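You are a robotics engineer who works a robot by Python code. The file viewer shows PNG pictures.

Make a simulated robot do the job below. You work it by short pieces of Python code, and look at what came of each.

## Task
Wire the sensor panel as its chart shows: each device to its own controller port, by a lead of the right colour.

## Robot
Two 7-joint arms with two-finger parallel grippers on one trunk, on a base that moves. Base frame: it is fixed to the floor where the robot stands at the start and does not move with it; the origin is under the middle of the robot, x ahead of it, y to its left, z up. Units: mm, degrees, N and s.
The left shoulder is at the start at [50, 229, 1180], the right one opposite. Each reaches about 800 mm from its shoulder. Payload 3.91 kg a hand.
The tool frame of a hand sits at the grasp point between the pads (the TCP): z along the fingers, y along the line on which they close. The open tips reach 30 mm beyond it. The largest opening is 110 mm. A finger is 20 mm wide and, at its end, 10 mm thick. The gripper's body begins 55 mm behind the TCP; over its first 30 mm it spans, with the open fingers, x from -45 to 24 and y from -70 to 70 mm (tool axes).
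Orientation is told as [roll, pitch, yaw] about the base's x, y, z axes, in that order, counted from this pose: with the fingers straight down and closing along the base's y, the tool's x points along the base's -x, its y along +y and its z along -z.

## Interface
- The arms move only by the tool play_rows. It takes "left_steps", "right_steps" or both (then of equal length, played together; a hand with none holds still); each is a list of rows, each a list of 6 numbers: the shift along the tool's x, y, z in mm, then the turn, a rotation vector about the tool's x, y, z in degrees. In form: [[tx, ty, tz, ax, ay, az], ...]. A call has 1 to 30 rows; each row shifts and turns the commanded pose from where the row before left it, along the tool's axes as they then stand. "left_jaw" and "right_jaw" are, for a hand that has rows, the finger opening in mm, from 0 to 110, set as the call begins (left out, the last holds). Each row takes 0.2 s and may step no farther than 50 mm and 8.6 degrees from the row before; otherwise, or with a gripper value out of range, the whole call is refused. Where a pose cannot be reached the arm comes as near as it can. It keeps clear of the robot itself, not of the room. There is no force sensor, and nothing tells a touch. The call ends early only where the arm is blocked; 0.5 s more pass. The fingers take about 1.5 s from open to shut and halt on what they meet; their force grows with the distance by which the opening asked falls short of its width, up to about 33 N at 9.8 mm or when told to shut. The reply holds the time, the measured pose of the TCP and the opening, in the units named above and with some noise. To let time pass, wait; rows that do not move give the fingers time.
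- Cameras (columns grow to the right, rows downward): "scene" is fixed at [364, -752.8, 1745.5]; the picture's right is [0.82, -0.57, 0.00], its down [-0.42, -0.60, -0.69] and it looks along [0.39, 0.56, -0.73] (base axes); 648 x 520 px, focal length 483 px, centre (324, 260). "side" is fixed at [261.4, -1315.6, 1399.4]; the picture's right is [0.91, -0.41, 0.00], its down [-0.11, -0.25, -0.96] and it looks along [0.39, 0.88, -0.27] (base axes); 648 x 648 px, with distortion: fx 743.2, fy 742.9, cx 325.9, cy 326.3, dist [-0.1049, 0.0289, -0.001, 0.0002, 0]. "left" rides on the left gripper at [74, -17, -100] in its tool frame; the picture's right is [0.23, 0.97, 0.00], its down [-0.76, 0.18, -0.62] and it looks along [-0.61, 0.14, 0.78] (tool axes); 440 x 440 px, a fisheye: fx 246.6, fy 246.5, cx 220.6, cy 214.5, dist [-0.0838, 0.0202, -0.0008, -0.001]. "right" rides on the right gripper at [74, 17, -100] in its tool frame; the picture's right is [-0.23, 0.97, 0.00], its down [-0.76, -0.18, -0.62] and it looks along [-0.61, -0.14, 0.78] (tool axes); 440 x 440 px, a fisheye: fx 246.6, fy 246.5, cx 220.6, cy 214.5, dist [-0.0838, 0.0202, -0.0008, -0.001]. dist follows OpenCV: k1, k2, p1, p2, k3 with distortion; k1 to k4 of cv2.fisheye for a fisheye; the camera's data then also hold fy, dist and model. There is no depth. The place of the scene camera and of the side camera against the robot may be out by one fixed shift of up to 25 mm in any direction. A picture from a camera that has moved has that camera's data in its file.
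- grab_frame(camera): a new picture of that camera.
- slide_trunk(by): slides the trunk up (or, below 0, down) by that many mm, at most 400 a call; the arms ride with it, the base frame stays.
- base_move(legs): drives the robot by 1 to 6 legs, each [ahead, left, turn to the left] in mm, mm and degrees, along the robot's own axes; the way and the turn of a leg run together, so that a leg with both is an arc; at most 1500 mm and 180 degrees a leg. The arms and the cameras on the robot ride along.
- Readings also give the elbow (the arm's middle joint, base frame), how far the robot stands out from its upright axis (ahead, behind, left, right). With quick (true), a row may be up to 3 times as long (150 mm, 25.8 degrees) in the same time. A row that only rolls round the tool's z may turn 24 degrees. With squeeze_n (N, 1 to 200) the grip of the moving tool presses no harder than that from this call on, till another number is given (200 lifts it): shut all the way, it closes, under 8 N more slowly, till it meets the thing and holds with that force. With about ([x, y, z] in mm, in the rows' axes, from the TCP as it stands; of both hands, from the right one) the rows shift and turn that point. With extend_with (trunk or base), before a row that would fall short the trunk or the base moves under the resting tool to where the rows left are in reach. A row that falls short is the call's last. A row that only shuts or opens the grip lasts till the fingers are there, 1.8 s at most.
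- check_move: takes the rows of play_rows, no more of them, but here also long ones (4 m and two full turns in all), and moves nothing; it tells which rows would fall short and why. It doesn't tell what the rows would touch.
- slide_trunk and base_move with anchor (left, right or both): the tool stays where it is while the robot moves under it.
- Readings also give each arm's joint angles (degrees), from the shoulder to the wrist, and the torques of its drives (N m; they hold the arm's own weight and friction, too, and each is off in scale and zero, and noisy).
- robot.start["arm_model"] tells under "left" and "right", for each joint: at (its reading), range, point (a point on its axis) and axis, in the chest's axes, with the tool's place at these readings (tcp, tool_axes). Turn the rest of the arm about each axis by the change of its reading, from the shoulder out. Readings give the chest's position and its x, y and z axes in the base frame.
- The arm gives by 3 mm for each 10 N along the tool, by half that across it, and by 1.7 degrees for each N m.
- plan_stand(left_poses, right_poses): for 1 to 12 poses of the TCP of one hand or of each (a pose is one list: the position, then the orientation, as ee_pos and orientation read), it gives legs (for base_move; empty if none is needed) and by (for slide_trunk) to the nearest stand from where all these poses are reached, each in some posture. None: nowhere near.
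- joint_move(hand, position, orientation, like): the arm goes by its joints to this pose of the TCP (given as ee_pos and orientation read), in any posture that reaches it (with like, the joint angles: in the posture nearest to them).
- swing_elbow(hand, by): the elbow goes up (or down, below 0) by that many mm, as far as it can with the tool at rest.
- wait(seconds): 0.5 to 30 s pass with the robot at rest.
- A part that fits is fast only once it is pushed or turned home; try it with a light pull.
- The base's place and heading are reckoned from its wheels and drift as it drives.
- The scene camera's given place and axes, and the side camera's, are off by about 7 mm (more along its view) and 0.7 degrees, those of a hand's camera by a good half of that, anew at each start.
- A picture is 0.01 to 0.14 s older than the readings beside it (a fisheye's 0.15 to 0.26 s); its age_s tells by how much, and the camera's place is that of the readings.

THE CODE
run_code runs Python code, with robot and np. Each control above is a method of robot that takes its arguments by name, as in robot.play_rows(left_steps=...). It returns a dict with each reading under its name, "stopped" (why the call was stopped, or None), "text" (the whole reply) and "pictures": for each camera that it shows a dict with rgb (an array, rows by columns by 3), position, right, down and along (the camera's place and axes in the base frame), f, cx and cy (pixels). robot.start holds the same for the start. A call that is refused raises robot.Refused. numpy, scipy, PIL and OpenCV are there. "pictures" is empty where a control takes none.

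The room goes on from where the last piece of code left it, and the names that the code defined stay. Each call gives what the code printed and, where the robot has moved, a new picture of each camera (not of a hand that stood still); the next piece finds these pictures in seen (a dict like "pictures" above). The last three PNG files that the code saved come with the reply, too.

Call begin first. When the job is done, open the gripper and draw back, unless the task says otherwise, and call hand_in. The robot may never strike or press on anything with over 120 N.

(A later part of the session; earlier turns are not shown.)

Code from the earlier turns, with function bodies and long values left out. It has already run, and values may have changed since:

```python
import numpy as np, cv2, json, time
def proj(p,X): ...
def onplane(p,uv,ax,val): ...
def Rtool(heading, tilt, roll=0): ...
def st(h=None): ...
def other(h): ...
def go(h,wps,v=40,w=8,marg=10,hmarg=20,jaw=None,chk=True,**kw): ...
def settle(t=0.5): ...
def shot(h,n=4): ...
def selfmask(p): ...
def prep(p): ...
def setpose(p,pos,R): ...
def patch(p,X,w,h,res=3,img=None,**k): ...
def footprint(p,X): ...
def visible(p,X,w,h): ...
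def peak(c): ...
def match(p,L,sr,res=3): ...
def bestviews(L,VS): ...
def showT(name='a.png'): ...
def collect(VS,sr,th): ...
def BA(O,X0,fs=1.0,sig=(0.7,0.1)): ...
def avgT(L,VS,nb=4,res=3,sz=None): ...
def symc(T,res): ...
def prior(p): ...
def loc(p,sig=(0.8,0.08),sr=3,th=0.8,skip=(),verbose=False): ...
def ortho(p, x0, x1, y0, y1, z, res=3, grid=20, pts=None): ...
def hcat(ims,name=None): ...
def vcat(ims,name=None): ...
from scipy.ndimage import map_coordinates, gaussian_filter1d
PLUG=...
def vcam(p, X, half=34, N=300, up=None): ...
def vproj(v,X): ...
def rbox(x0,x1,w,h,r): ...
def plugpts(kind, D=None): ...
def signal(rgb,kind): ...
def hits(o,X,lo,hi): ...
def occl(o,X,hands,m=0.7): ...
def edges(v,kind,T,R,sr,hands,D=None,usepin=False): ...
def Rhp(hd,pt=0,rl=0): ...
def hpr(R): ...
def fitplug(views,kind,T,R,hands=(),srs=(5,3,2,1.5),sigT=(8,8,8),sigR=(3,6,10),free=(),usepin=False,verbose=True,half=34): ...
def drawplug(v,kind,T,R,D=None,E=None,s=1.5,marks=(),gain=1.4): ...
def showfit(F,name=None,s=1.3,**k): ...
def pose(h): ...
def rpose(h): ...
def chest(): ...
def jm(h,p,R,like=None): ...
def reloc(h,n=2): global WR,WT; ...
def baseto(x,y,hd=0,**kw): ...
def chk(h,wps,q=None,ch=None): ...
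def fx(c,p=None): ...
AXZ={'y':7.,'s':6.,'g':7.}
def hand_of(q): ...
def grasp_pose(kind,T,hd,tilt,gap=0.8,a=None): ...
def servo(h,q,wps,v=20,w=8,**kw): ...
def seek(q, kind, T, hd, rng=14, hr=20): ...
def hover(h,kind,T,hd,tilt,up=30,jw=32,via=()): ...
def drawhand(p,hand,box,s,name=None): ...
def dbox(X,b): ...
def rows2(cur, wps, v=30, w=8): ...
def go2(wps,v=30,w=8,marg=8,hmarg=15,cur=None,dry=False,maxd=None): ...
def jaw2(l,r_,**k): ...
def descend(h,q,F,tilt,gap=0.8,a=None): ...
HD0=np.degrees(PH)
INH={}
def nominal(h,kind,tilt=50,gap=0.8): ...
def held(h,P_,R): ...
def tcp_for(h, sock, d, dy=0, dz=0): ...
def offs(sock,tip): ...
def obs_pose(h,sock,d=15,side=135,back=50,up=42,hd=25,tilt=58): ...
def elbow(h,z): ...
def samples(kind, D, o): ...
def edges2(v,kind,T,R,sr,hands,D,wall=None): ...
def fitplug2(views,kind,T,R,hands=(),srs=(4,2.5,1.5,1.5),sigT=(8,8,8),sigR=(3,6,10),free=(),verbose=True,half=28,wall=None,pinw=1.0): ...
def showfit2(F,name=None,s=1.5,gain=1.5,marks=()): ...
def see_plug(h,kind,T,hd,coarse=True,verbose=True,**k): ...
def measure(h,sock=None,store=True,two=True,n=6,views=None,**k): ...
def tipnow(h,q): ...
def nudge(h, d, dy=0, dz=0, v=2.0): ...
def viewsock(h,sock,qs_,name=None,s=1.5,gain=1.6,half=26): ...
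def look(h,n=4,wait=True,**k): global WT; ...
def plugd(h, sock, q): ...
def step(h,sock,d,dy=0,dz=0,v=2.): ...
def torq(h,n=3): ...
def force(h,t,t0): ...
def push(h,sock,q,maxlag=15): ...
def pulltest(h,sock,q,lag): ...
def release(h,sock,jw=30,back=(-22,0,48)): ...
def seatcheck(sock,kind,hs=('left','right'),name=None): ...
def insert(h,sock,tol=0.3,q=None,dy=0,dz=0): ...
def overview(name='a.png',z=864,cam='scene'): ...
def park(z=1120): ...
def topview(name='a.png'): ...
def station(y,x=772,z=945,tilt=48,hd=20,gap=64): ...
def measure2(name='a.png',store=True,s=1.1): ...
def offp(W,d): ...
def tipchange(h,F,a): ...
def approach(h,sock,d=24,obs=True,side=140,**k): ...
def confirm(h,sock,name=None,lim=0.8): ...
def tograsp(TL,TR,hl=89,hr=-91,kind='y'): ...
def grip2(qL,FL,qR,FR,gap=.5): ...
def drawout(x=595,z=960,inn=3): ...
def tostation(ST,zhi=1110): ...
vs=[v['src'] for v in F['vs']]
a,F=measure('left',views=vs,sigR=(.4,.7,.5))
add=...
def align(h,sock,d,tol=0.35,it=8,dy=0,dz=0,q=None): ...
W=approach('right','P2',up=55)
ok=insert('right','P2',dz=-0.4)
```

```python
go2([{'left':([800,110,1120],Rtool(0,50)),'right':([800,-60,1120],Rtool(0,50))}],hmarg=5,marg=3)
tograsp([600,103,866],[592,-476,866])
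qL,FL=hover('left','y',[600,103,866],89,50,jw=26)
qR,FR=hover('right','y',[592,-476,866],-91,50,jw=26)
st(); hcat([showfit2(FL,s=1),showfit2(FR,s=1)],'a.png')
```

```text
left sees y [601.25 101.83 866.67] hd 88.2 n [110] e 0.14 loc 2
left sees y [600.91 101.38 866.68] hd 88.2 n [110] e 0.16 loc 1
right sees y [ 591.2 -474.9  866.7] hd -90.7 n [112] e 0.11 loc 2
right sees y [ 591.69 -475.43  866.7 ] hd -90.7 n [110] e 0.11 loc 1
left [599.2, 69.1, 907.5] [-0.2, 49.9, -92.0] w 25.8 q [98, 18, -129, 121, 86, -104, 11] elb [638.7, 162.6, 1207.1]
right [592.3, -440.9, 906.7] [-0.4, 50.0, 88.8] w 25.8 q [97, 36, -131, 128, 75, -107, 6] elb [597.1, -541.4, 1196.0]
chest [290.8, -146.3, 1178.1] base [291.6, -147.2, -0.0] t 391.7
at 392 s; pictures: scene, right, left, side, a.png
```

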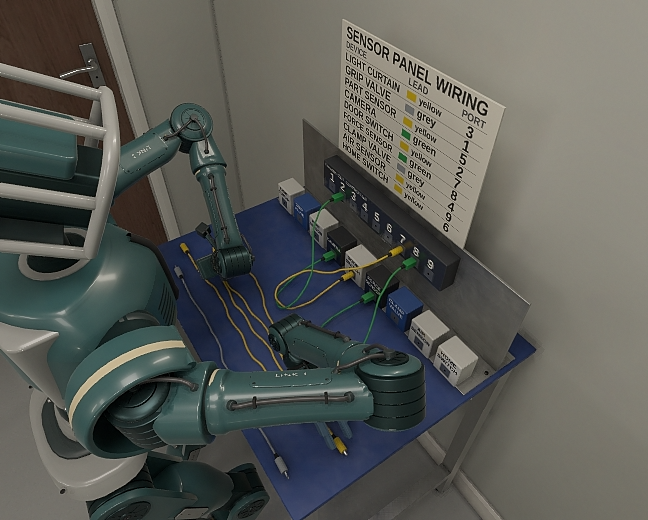

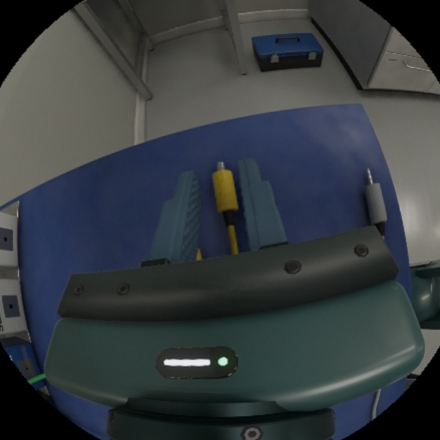

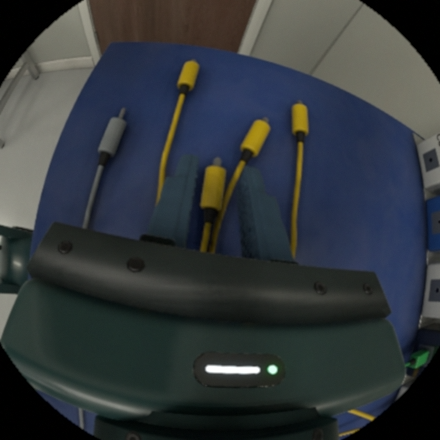

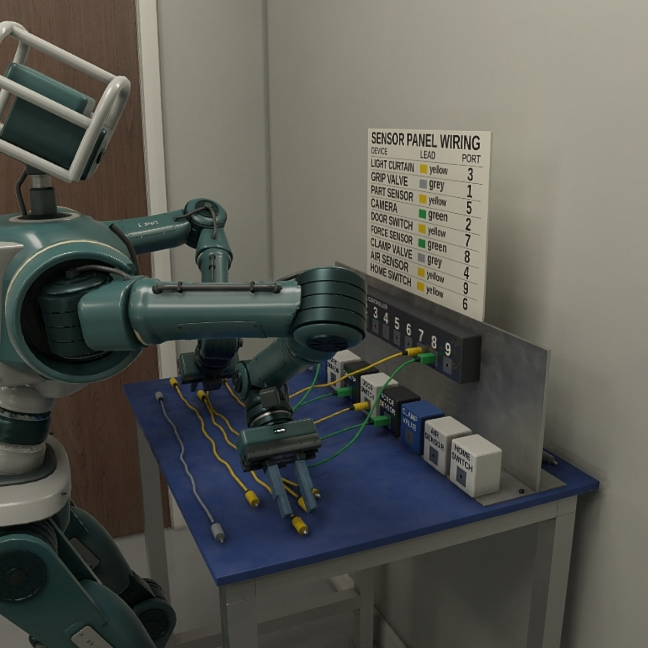

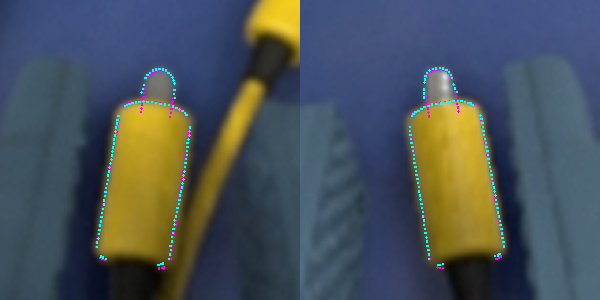

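```python
T1=onplane(qL,(263,121),2,866.7); T2=onplane(qL,(250,153),2,866.7); d=T1-T2; hd=np.degrees(np.arctan2(d[1],d[0])); print(T1,hd)
go2([{'left':([615,110,925],Rtool(hd,50)),'right':([621,-395,930],Rtool(-91,50))}],marg=3)
qL,FL=hover('left','y',T1,hd,50,jw=26)
qR,FR=hover('right','y',[621,-425,866],-91,50,jw=24)
st(); hcat([showfit2(FL,s=1),showfit2(FR,s=1)],'a.png')
```

```text
[633.83 151.79 866.7 ] 74.35169612675473
left sees y [632.91 146.48 866.72] hd 69.7 n [112] e 0.21 loc 5
left sees y [632.6  146.33 866.72] hd 69.5 n [110] e 0.23 loc 4
right sees y [ 622.76 -425.12  866.7 ] hd -85.7 n [112] e 0.10 loc 2
right sees y [ 622.75 -425.02  866.69] hd -86.0 n [110] e 0.09 loc 2
left [621.9, 116.3, 905.4] [-0.1, 49.9, -110.2] w 25.8 q [103, 24, -139, 130, 68, -99, -1] elb [623.3, 198.5, 1230.7]
right [619.4, -388.9, 906.3] [0.0, 50.3, 93.7] w 25.8 q [97, 24, -130, 121, 80, -106, 4] elb [628.9, -488.7, 1201.5]
chest [290.8, -146.3, 1178.1] base [291.6, -147.2, -0.0] t 397.0
at 397 s; pictures: scene, right, left, side, a.png
```

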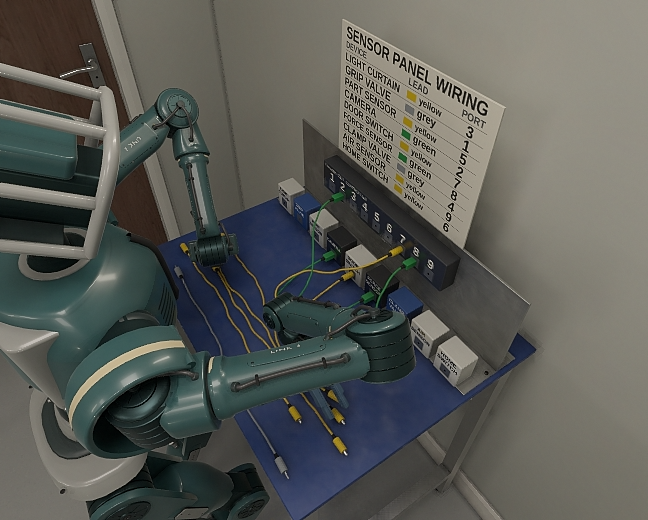

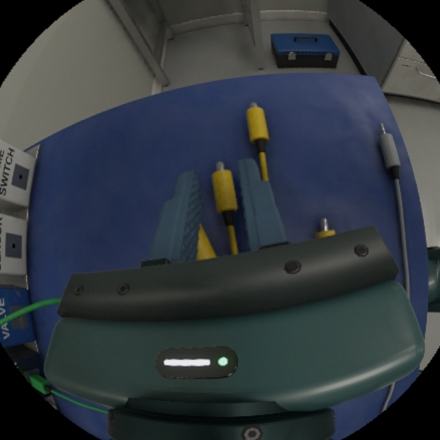

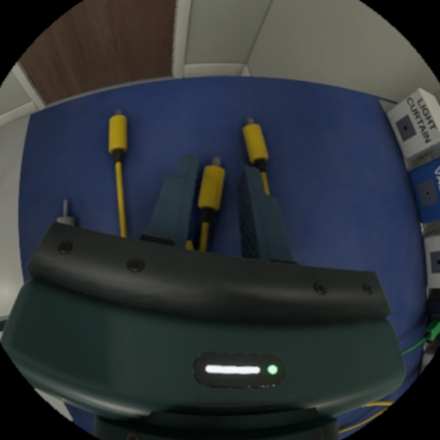

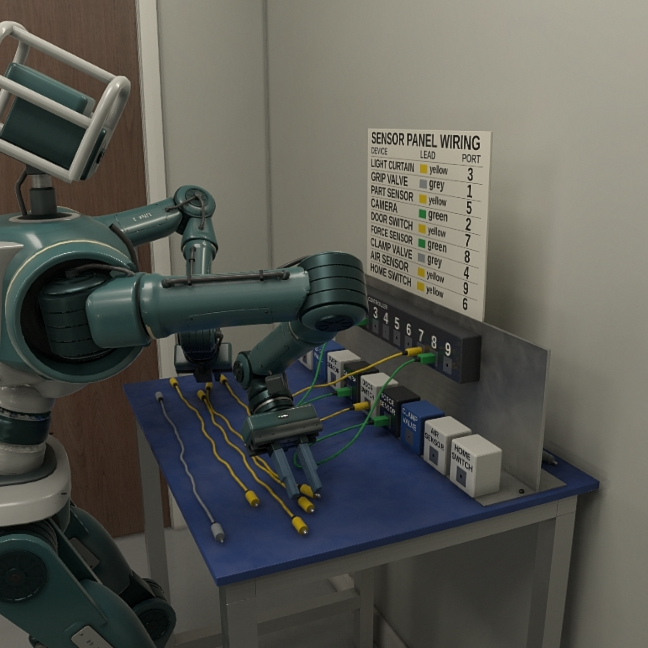

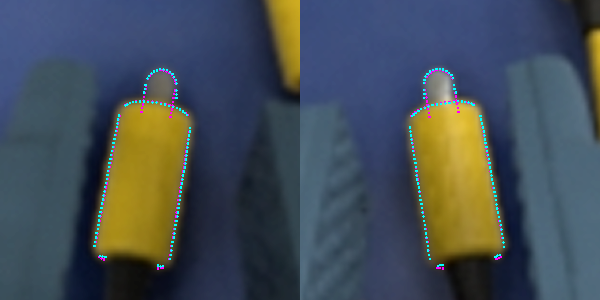

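```python
grip2(qL,FL,qR,FR,gap=.3)
pl,Rl=pose('left'); pr,Rr=pose('right')
go2([{'left':(pl+[0,-1,25],Rl),'right':(pr+[0,1,25],Rr),'v':12},{'left':(pl+[0,-2,100],Rtool(75,47)),'right':(pr+[0,2,100],Rtool(-78,47)),'v':20}],marg=-2); st()
```

```text
widths 12.4 12.3 z 888.8819818696046 886.8819818696046
left [620.8, 114.6, 988.5] [0.2, 47.3, -104.5] w 12.3 q [116, 31, -131, 135, 82, -103, -7] elb [593.9, 227.3, 1287.1]
right [620.4, -388.2, 988.1] [0.0, 47.4, 101.3] w 12.3 q [112, 28, -126, 131, 86, -106, -4] elb [602.5, -506.8, 1272.5]
chest [291.0, -146.3, 1177.9] base [291.6, -147.2, -0.0] t 402.1
at 402 s; pictures: scene, right, left, side
```

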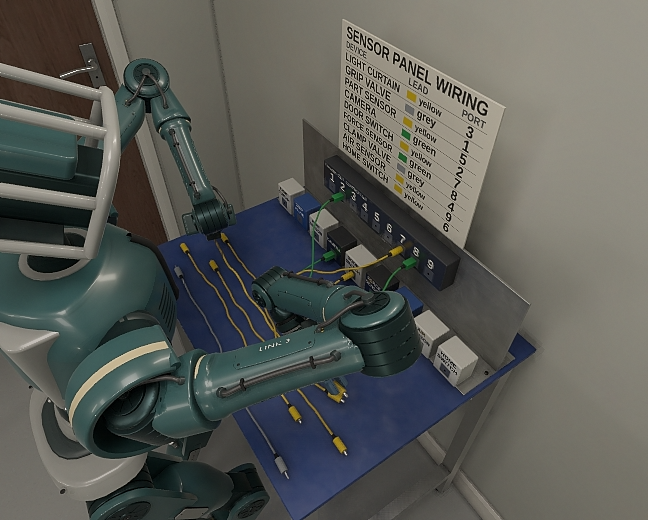

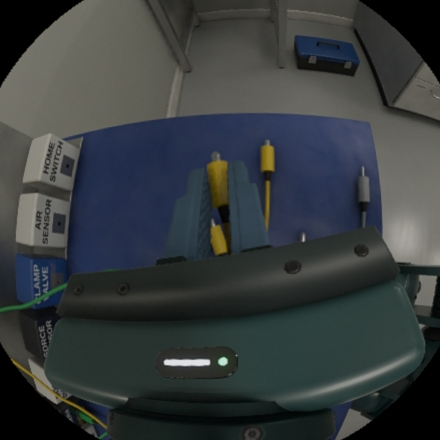

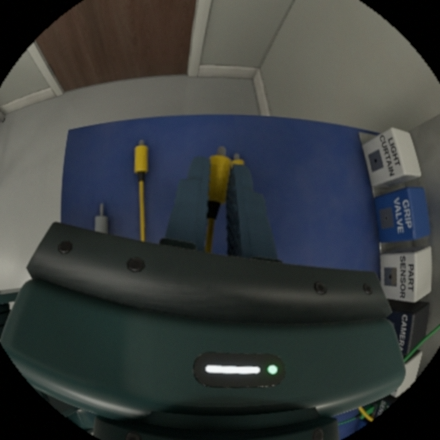

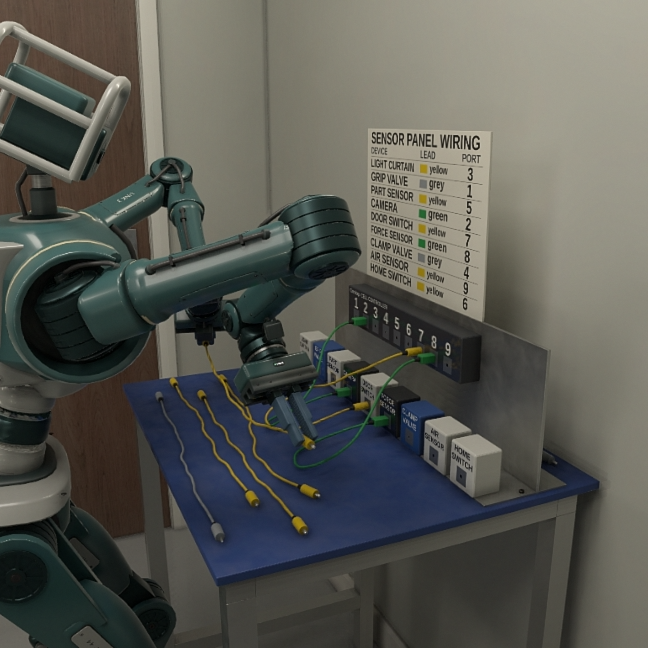

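```python
tostation(station(115,x=768,z=1000,tilt=42),zhi=1130); st(); F,G=measure2()
```

```text
Traceback (most recent call last):
  File "code54", line 2, in <module>
    tostation(station(115,x=768,z=1000,tilt=42),zhi=1130); st(); F,G=measure2()
    ~~~~~~~~~^^^^^^^^^^^^^^^^^^^^^^^^^^^^^^^^^^^^^^^^^^^^
Exception: too near: (np.float64(77.8), 'f-dev') hands 9.417025151289778
at 407 s; pictures: scene, right, left, side
```

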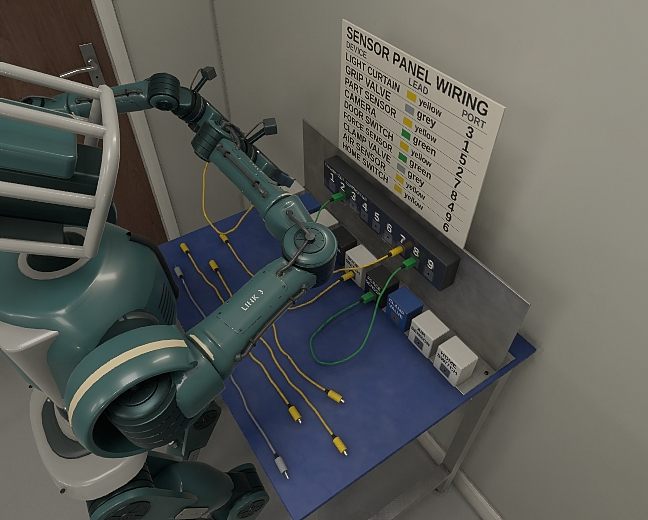

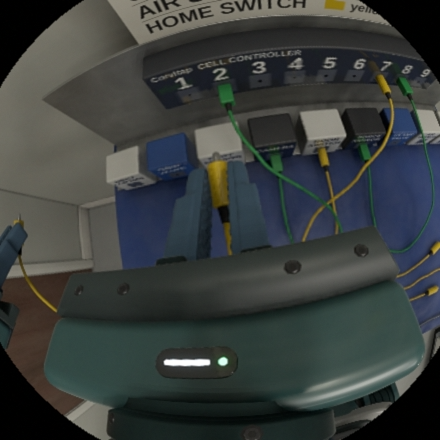

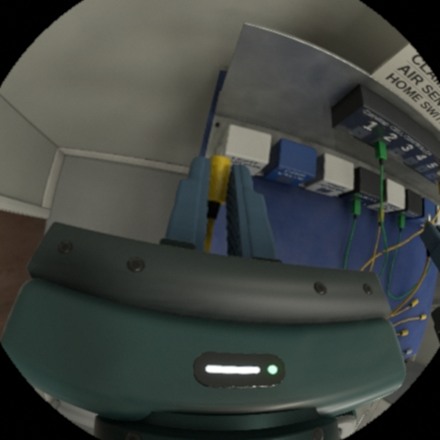

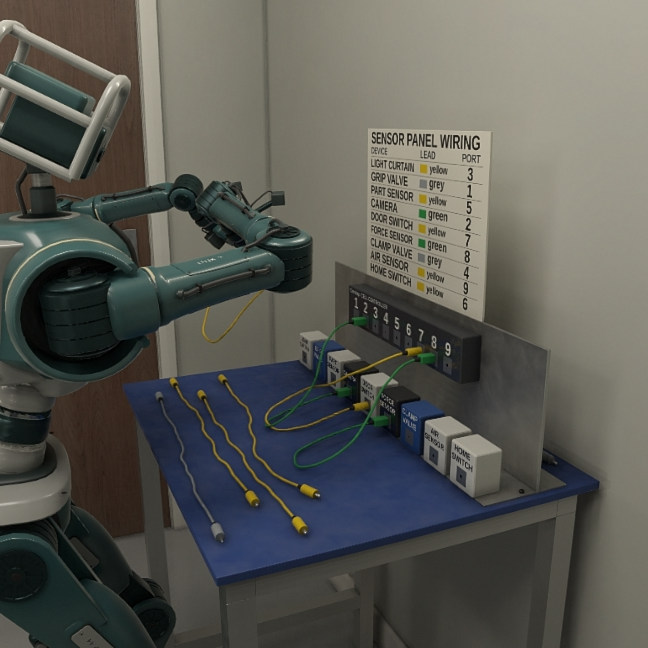

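```python
ST=station(90,x=772,z=1000,tilt=42,gap=67); go2([offp(ST,[0,0,70]),ST],hmarg=10); st(); F,G=measure2()
```

```text
left [772.1, 157.6, 999.9] [0.1, 42.2, 159.7] w 12.3 q [113, 78, -124, 121, 66, -41, -147] elb [422.2, 383.0, 1199.6]
right [771.9, 21.7, 1000.9] [0.3, 42.4, -160.3] w 12.0 q [82, -6, -89, 86, 41, -79, -104] elb [640.6, -318.9, 1133.5]
chest [290.3, -145.9, 1177.4] base [291.6, -147.2, -0.0] t 409.2
y T [799.5  145.12 973.74] hpr [-20.1   -7.13  -0.11] sdtip [0.18 0.17 0.38] sdR [0.4  1.61 0.46] n [40, 32] e [0.17 0.14] {}
 loc [(7, 0.09), (7, 0.05)] inhand T [ 5.53  0.69 39.48] tip change(plug axes) [-0.22 -0.68 -0.26] rot [-0.   -0.77  0.1 ] 
y T [799.55  29.92 975.82] hpr [19.62 -4.75 -0.17] sdtip [0.13 0.14 0.34] sdR [0.4  1.14 0.46] n [42, 38] e [0.1  0.27] {}
 loc [(7, 0.05), (7, 0.09)] inhand T [ 6.55  0.73 37.75] tip change(plug axes) [-0.79 -0.72  2.03] rot [-0.   -3.02  0.02]
at 410 s; pictures: scene, right, left, side, a.png
```

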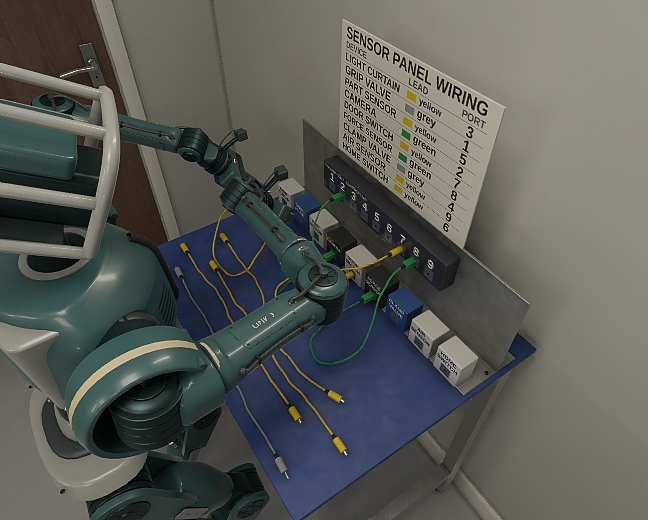

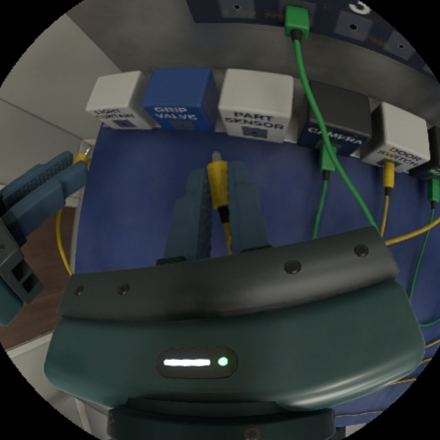

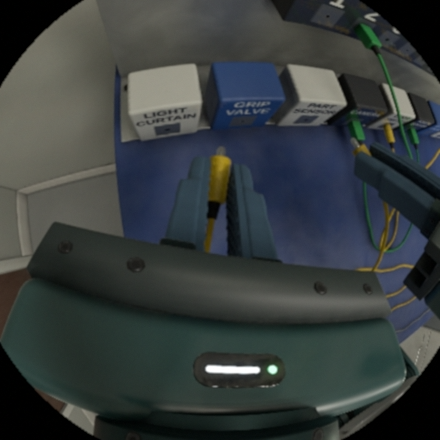

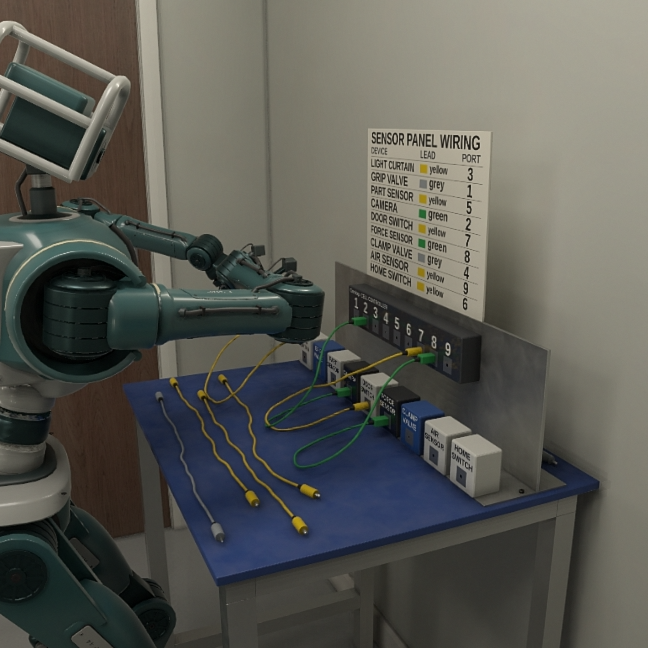

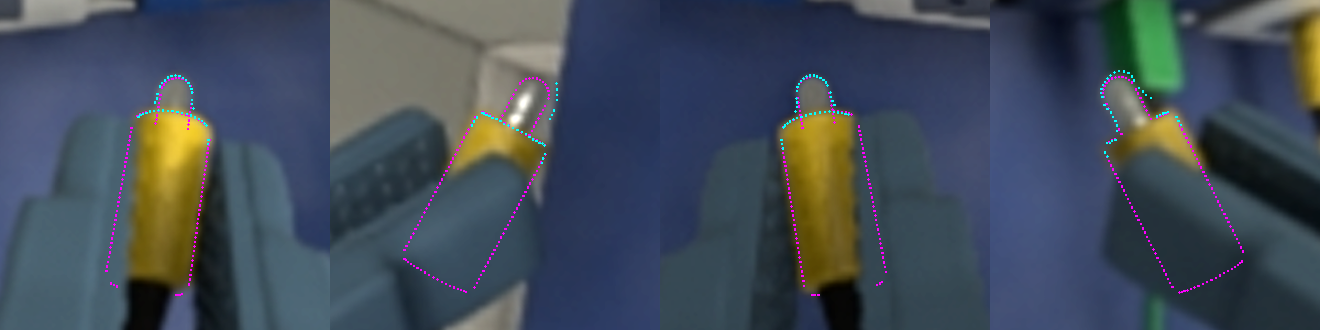

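```python
nominal('left','y'); nominal('right','y')
ST=station(88,x=778,z=950,tilt=45,gap=67); go2([ST],hmarg=10,v=15); F,G=measure2(); print(F['sdtip'],G['sdtip'])
```

```text
y T [806.73 142.37 924.81] hpr [-20.1   -4.77   0.05] sdtip [0.13 0.16 0.3 ] sdR [0.4  1.31 0.46] n [41, 50] e [0.13 0.11] {}
 loc [(9, 0.08), (12, 0.06)] inhand T [ 5.61  0.5  39.33] tip change(plug axes) [-0.27 -0.47 -0.16] rot [-0.   -0.45  0.21] 
y T [805.14  31.43 926.16] hpr [19.95 -4.58  0.16] sdtip [0.13 0.14 0.28] sdR [0.4  1.26 0.45] n [39, 48] e [0.09 0.1 ] {}
 loc [(12, 0.06), (9, 0.08)] inhand T [ 6.31  0.68 37.75] tip change(plug axes) [-1.02 -0.68  1.46] rot [-0.   -0.82  0.01] 
[0.13 0.16 0.3 ] [0.13 0.14 0.28]
at 411 s; pictures: scene, right, left, side, a.png
```

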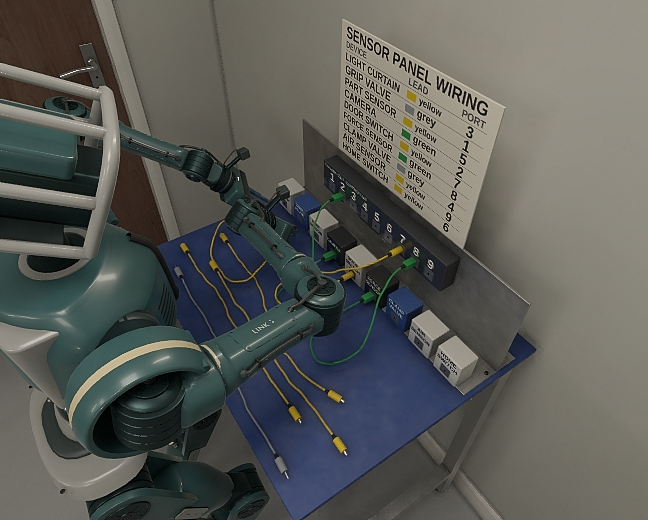

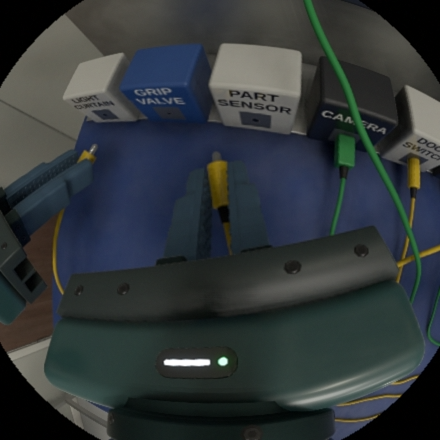

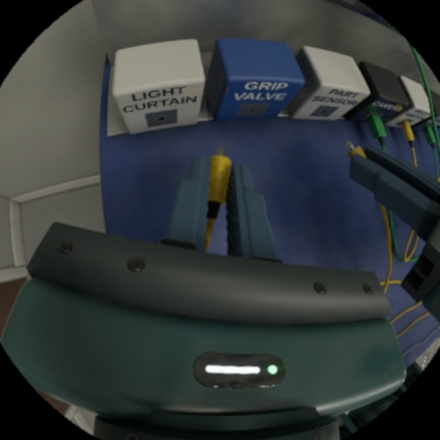

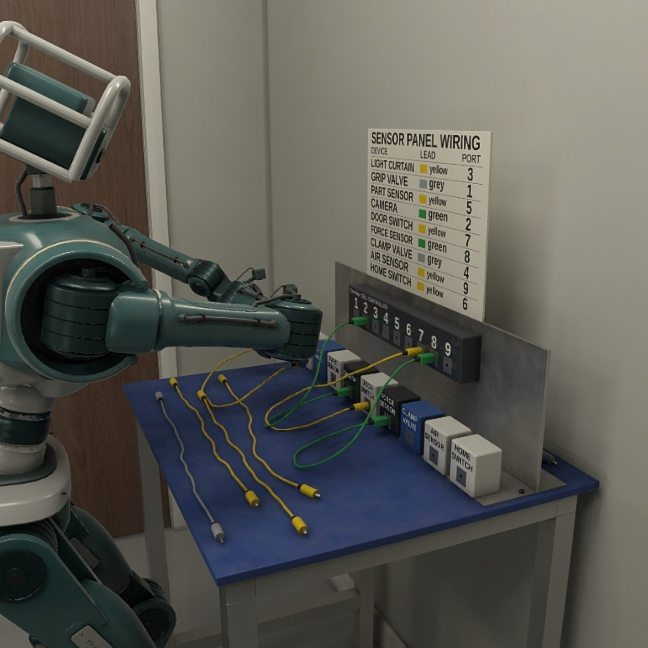

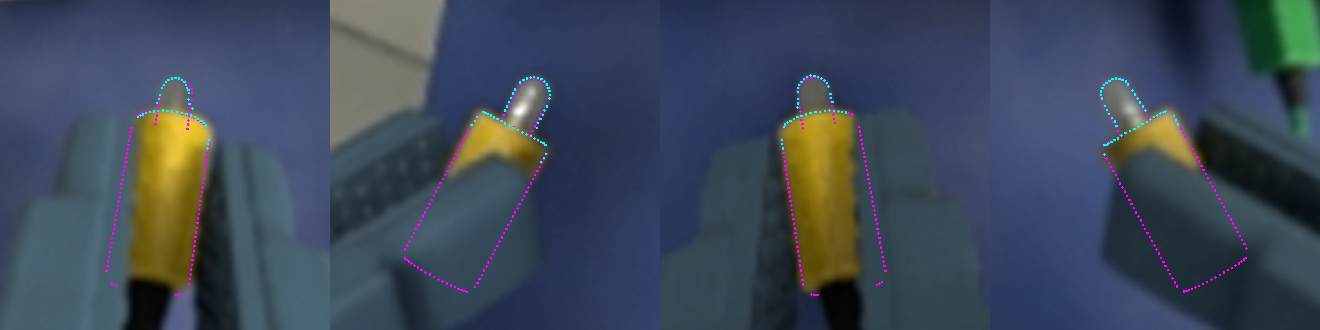

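```python
W=approach('left','D3',obs=False)
go2([{'left':([775,150,985],Rtool(-10,48)),'right':([770,5,1065],Rtool(10,48))},{'left':(W['left'][0]+[0,40,25],W['left'][1]),'right':([790,-135,1075],Rtool(5,50))},W],hmarg=10)
ok=insert('left','D3'); print(ok)
if ok:
    im1=seatcheck('D3','y',hs=('left',))
    go2([{'left':([790,50,1060],Rtool(-10,55))},approach('right','P5',up=65)],hmarg=10)
    ok=insert('right','P5'); print(ok)
    if ok: hcat([im1,seatcheck('P5','y')],'a.png')
```

```text
align D3 (23.8 -0.7 2.0) (2.2 0.4 0.1) (2.4 0.5 -0.1) (2.9 -0.3 -0.1) ang [-0.08 -0.27 -0.01] n 10
 slip before -0.11
 depth/lag/slip(left,up): 1.6/0.6/-0.2(-0.2,-0.1) -0.4/0.6/0.0(-0.0,-0.2) -1.6/1.4/0.0(-0.0,-0.1) -3.5/2.1/0.1(-0.0,-0.2) -4.0/4.0/0.0(-0.0,-0.1) -5.0/5.6/0.0(0.0,-0.2) -8.3/4.8/-0.2(0.0,-0.1) -9.5/5.5/-0.0(0.1,-0.2) -9.6/7.5/0.0(0.1,-0.2)
D3 home
 pull: depth -9.61 -> -9.61, pushed again -9.72
True
 seat D3 (gap,left,up) [-0.87 -0.23 -0.  ] n [72]
 align P5 (24.5 0.4 -0.2) (2.1 -0.6 0.7) (2.1 -0.7 -0.5) (2.3 0.1 -0.3) ang [0.17 0.24 0.12] n 14
 slip before -0.01
 depth/lag/slip(left,up): 0.2/-0.2/0.0(-0.1,-0.0) -0.7/1.0/0.0(-0.1,-0.0) -2.1/1.6/0.0(-0.0,-0.0) -3.3/2.9/0.0(-0.1,0.0) -4.6/4.0/-0.0(-0.2,0.0) -7.4/3.8/-0.1(-0.2,0.1) -8.8/4.4/-0.1(-0.3,0.1) -9.5/5.7/0.0(-0.3,0.1) -9.5/7.6/-0.0(-0.3,0.1)
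P5 home
 pull: depth -9.53 -> -9.40, pushed again -9.56
True
 seat P5 (gap,left,up) [ 0.37 -0.24  0.22] n [91, 91]
at 456 s; pictures: scene, right, left, side, a.png
```

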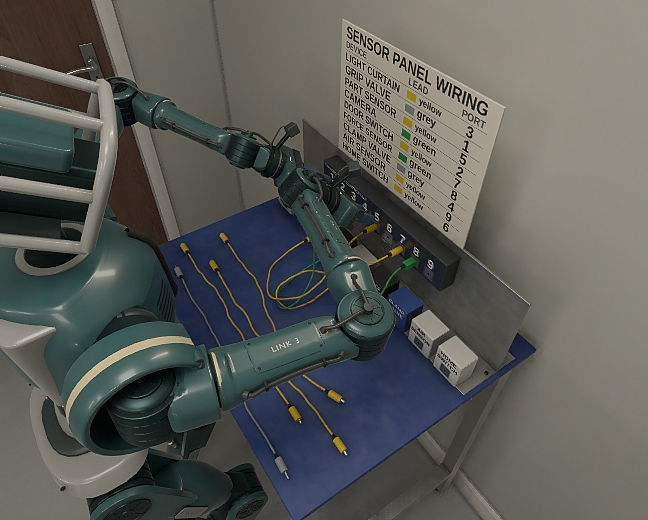

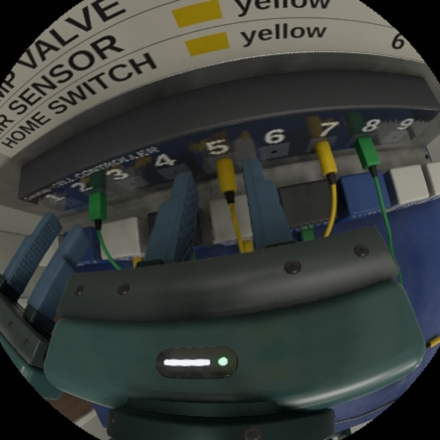

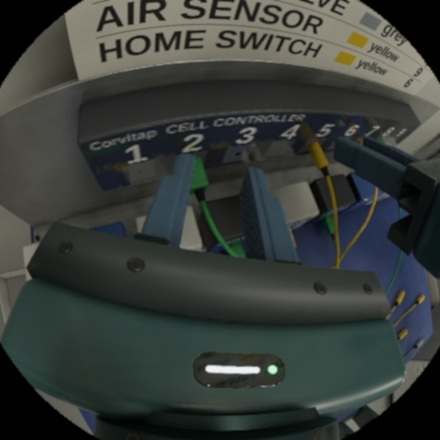

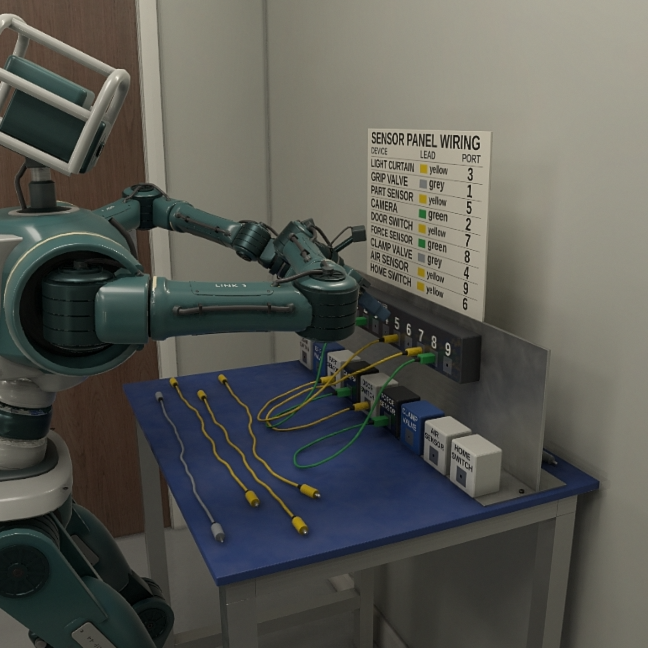

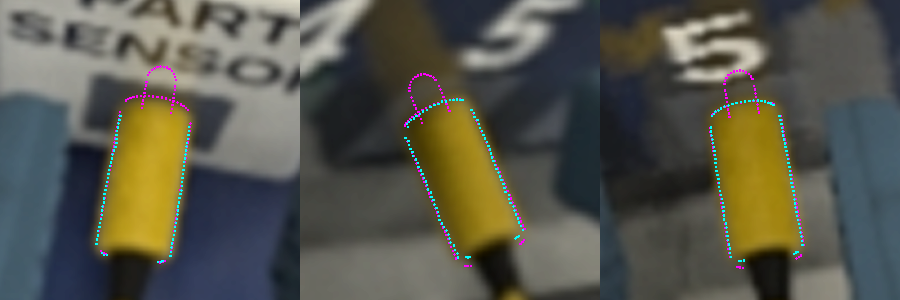

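```python
st()
go2([{'left':([790,-40,1130],Rtool(0,48)),'right':([790,-330,1130],Rtool(0,48))}],hmarg=5,marg=3)
baseto(130,-147); settle(); reloc('right'); st()
go2([{'left':([570,70,1110],Rtool(45,35)),'right':([570,-370,1110],Rtool(-45,35))}])
elbow('left',1270); elbow('right',1270)
go('right',([500,-440,925],Rtool(-10,35))); g1=look('right',6,verbose=True)
go('right',([485,-440,925],Rtool(-85,10))); g2=look('right',6,verbose=True)
go('right',([482,-405,915],Rtool(-91,48))); g3=look('right',6,verbose=True)
T,hd=seek(g1,'s',[481,-441,866],-91); print(T,hd)
hcat([ortho(g,450,520,-480,-390,866,4.4,10) for g in (g1,g2,g3)],'a.png')
```

```text
left [856.7, -4.5, 1076.6] [0.0, 58.1, 154.9] w 30.2 q [103, 51, -108, 113, 44, -39, -116] elb [546.2, 309.5, 1231.8]
right [862.6, -143.0, 1080.1] [0.0, 49.4, 179.0] w 29.9 q [86, 14, -82, 94, 38, -87, -102] elb [646.7, -429.7, 1166.7]
chest [288.9, -146.1, 1186.7] base [291.6, -147.2, -0.0] t 455.5
reloc right n 16 err 0.04 dx [-1.51  1.62  1.02 -0.01 -0.02  0.08] WT [-1.98 -1.39  0.  ] yaw 0.19
left [633.4, -40.2, 1130.3] [-0.2, 47.9, 179.8] w 30.2 q [113, 37, -101, 120, 59, -79, -92] elb [427.7, 254.4, 1283.9]
right [633.5, -331.0, 1131.2] [-0.3, 47.7, 179.3] w 29.9 q [88, 50, -73, 124, 52, -88, -111] elb [389.8, -605.1, 1183.4]
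chest [133.0, -146.2, 1188.2] base [133.2, -143.3, -0.3] t 459.6
right n 0 err -1.00 dx [0. 0. 0. 0. 0. 0.] tcp [ 499.86 -440.44  923.71]
right n 3 err 0.20 dx [ 1.   -0.97  0.78  0.   -0.05 -0.07] tcp [ 485.4  -439.8   925.97]
right n 0 err -1.00 dx [0. 0. 0. 0. 0. 0.] tcp [ 480.93 -404.87  913.91]
[ 482.28 -443.62  865.7 ] -95
at 470 s; pictures: scene, right, left, side, a.png
```

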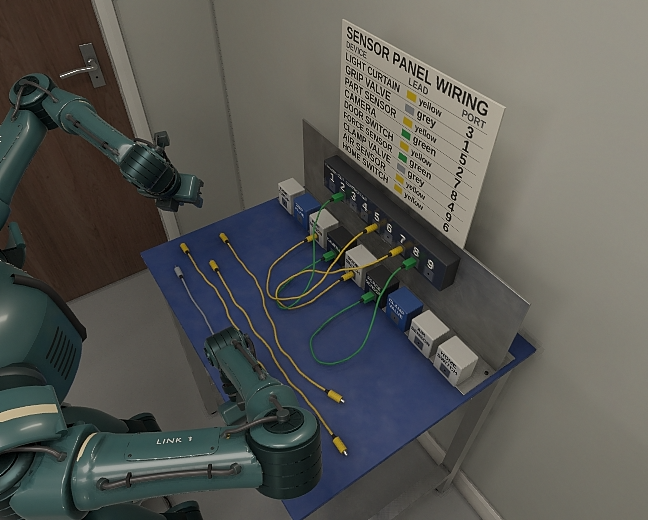

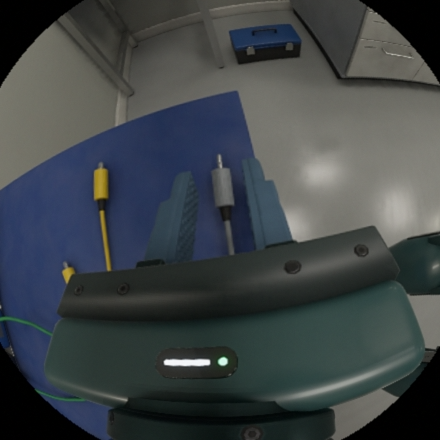

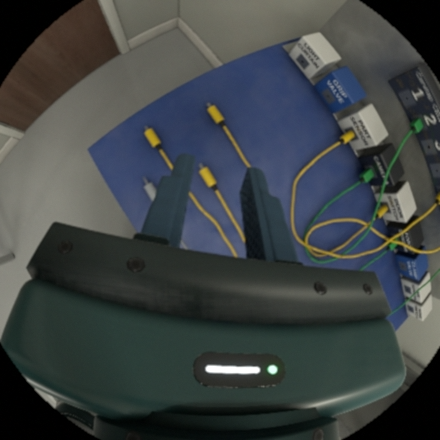

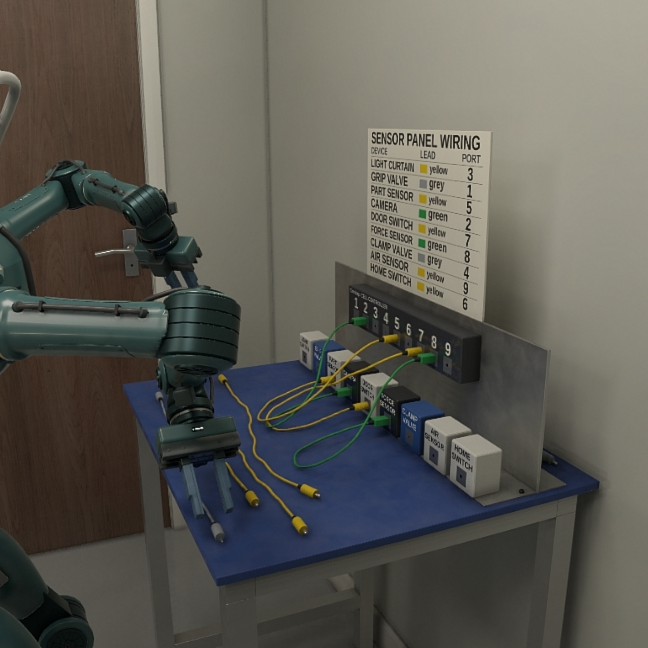

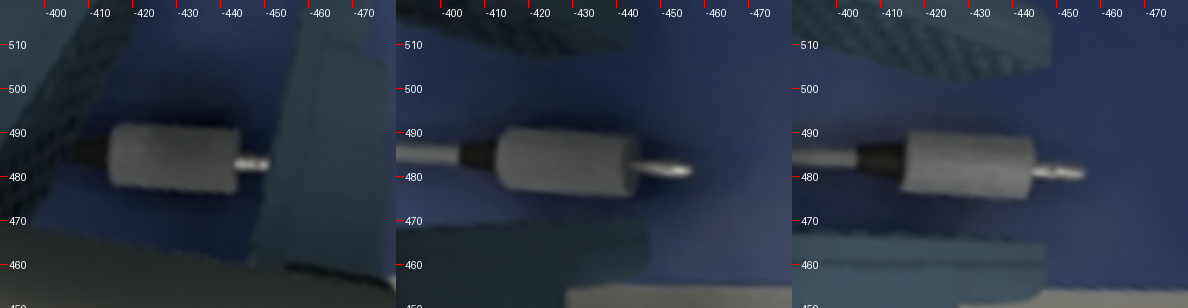

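```python
AXZ['s']=7.; PLUG['s'].update(L=27.9,r=6.8,pl=13.5,pr=1.85)
Fs=[fitplug2([g],'s',[482.5,-443,866.7],Rhp(-93),[hand_of(g)],free=('L','r','pl','pr'),sigT=(5,5,.02),sigR=(.05,.05,10)) for g in (g1,g2,g3)]
hcat([showfit2(F,s=1.2) for F in Fs],'a.png')
src=open('lib9.py').read().replace("'s':6.","'s':7."); open('lib9.py','w').write(src)
```

```text
s T [ 483.26 -443.94  866.7 ] hpr [-93.73   0.     0.  ] sdtip [0.16 0.14 0.02] sdR [0.05 0.05 0.35] n [107] e [0.11] {'L': 27.48, 'r': 7.14, 'pl': 13.5, 'pr': 2.29}
s T [ 482.07 -443.79  866.7 ] hpr [-93.87   0.    -0.  ] sdtip [0.1  0.16 0.02] sdR [0.05 0.05 0.24] n [136] e [0.14] {'L': 27.38, 'r': 6.99, 'pl': 13.86, 'pr': 1.97}
s T [ 481.51 -442.42  866.7 ] hpr [-93.8   0.   -0. ] sdtip [0.11 0.16 0.02] sdR [0.05 0.05 0.25] n [113] e [0.12] {'L': 26.01, 'r': 6.89, 'pl': 13.81, 'pr': 1.95}
at 470 s; pictures: a.png
```

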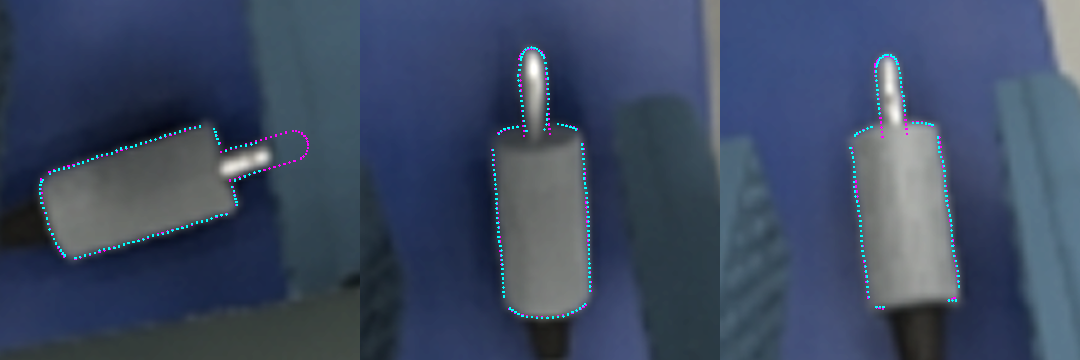

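```python
PLUG['s'].update(L=27.5,r=7.0,pl=13.85,pr=1.95); json.dump(PLUG,open('plug.json','w'))
add=r'''
def rearedge(h,q):
    T,R=held(h,q['P'],q['R']); s=np.arange(-38,-16,.1); dy=np.arange(-1.5,1.6,.5)
    X=T+R[:,2]*7+s[:,None,None]*R[:,0]+dy[None,:,None]*R[:,1]; uv=proj(q,X.reshape(-1,3))
    pr=map_coordinates(q['rgb'][...,0].astype(float),[uv[:,1],uv[:,0]],order=3).reshape(len(s),-1).mean(1); pr=gaussian_filter1d(pr,3)
    i0=pr[:110].argmin(); lo=pr[i0]; hi=np.median(pr[-70:]); j=i0+np.argmax(pr[i0:]>lo+.4*(hi-lo)); return s[j]
_plugd=globals().get('_plugd') or plugd
def plugd(h,sock,q):
    if INH[h]['kind']!='s': return _plugd(h,sock,q)
    s=rearedge(h,q)-INH[h]['rear']; T,R=held(h,q['P'],q['R']); return offs(sock,T)[0]-s,s
def measure2(name='a.png',store=True,s=1.1,**k):
    settle(); vs=[look(h,6,wait=False) for h in('left','right')]
    a,F=measure('left',views=vs,store=store,**k); b,G=measure('right',views=vs[::-1],store=store,**k); hcat([showfit2(F,s=s),showfit2(G,s=s)],name)
    if store: INH['left']['rear']=rearedge('left',a); INH['right']['rear']=rearedge('right',b); print('rear',INH['left']['rear'],INH['right']['rear'])
    return F,G
'''
open('lib11.py','a').write(add); exec(add)
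go('left',([519,106,985],Rtool(81,42)))
qL,FL=hover('left','s',[519,140,866],89,50,jw=28)
qR,FR=hover('right','s',[482,-443,866],-93.8,50,jw=28)
st(); hcat([showfit2(FL,s=1),showfit2(FR,s=1)],'a.png')
```

```text
left sees s [521.41 131.09 866.73] hd 86.0 n [118] e 0.14 loc 0
left sees s [519.59 131.53 866.68] hd 86.1 n [116] e 0.14 loc 0
right sees s [ 481.13 -444.16  866.67] hd -93.5 n [115] e 0.18 loc 0
right sees s [ 481.32 -443.36  866.67] hd -93.7 n [113] e 0.14 loc 0
left [519.5, 97.8, 905.8] [-0.4, 50.1, -94.5] w 28.4 q [96, 24, -128, 110, 77, -105, -7] elb [474.2, 191.4, 1202.2]
right [484.3, -411.5, 906.1] [-0.1, 49.9, 86.4] w 29.9 q [93, 30, -124, 114, 77, -109, 0] elb [455.9, -522.9, 1183.2]
chest [132.5, -146.2, 1181.5] base [133.2, -143.3, -0.3] t 478.5
at 478 s; pictures: scene, right, left, side, a.png
```

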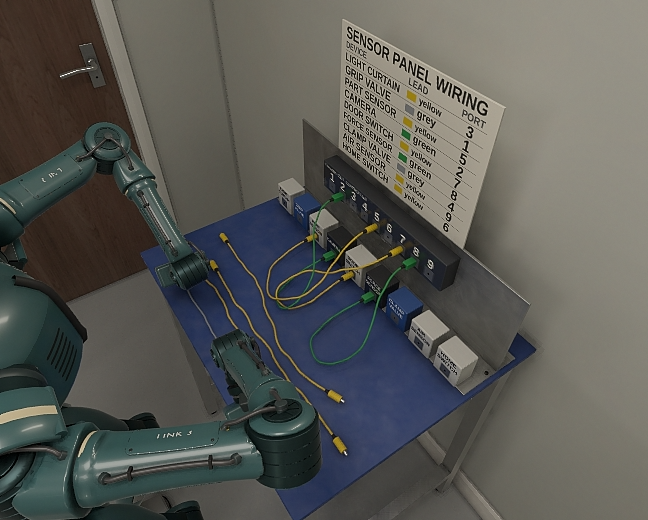

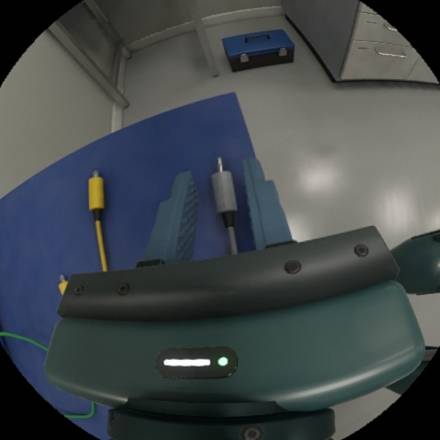

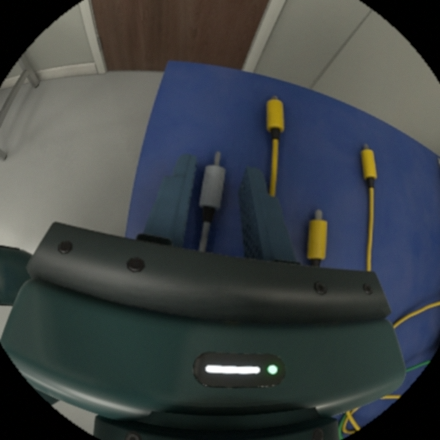

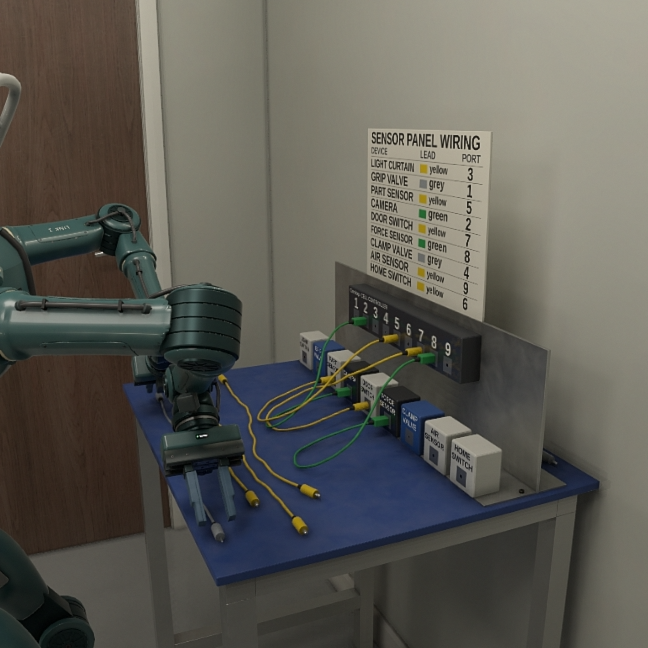

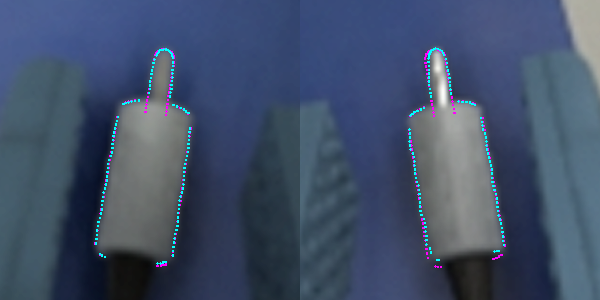

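```python
grip2(qL,FL,qR,FR,gap=.5)
pl,Rl=pose('left'); pr,Rr=pose('right')
go2([{'left':(pl+[0,-1,25],Rl),'right':(pr+[0,1,25],Rr),'v':12},{'left':(pl+[10,-4,100],Rtool(75,47)),'right':(pr+[30,4,100],Rtool(-80,47)),'v':20},{'left':([560,60,1120],Rtool(45,42)),'right':([560,-360,1120],Rtool(-45,42))},{'left':([615,0,1150],Rtool(0,45)),'right':([615,-290,1150],Rtool(0,45))}],marg=-2)
baseto(290,-147); settle(); reloc('right')
go2([{'left':([765,200,1140],Rtool(0,45)),'right':([765,0,1140],Rtool(0,45))}]); elbow('left',1200); elbow('right',1200)
ST=station(118,x=778,z=945,tilt=45,gap=67); go2([offp(ST,[0,0,110]),ST],hmarg=10); st(); F,G=measure2()
```

```text
widths 12.7 12.7 z 886.7 888.1
reloc right n 13 err 0.08 dx [ 0.41 -0.1  -0.17 -0.02 -0.03 -0.07] WT [-1.19 -0.56  0.  ] yaw 0.12
left [780.2, 185.8, 943.0] [0.5, 44.8, 160.1] w 12.7 q [86, 81, -106, 115, 58, -30, -148] elb [412.9, 383.2, 1174.8]
right [779.4, 52.9, 943.4] [-0.1, 44.7, -160.1] w 12.7 q [75, -12, -94, 75, 33, -72, -102] elb [631.6, -291.2, 1108.3]
chest [290.4, -147.1, 1183.5] base [292.4, -146.9, -0.1] t 496.4
s T [807.69 174.01 920.14] hpr [-19.9   -4.94  -0.31] sdtip [0.15 0.13 0.28] sdR [0.4  1.18 0.46] n [41, 48] e [0.11 0.12] {}
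 loc [(6, 0.03), (11, 0.05)] inhand T [ 5.83  0.62 38.69] tip change(plug axes) [-0.62 -0.59  0.42] rot [-0.   -0.31  0.13] 
s T [807.7   62.84 919.21] hpr [20.04 -5.36 -0.01] sdtip [0.19 0.14 0.26] sdR [0.4  1.31 0.43] n [47, 46] e [0.09 0.19] {}
 loc [(11, 0.05), (6, 0.03)] inhand T [ 6.28  0.51 38.08] tip change(plug axes) [-0.8  -0.53  1.04] rot [-0.    0.14 -0.07] 
rear -28.699999999999868 -28.599999999999866
at 497 s; pictures: scene, right, left, side, a.png
```

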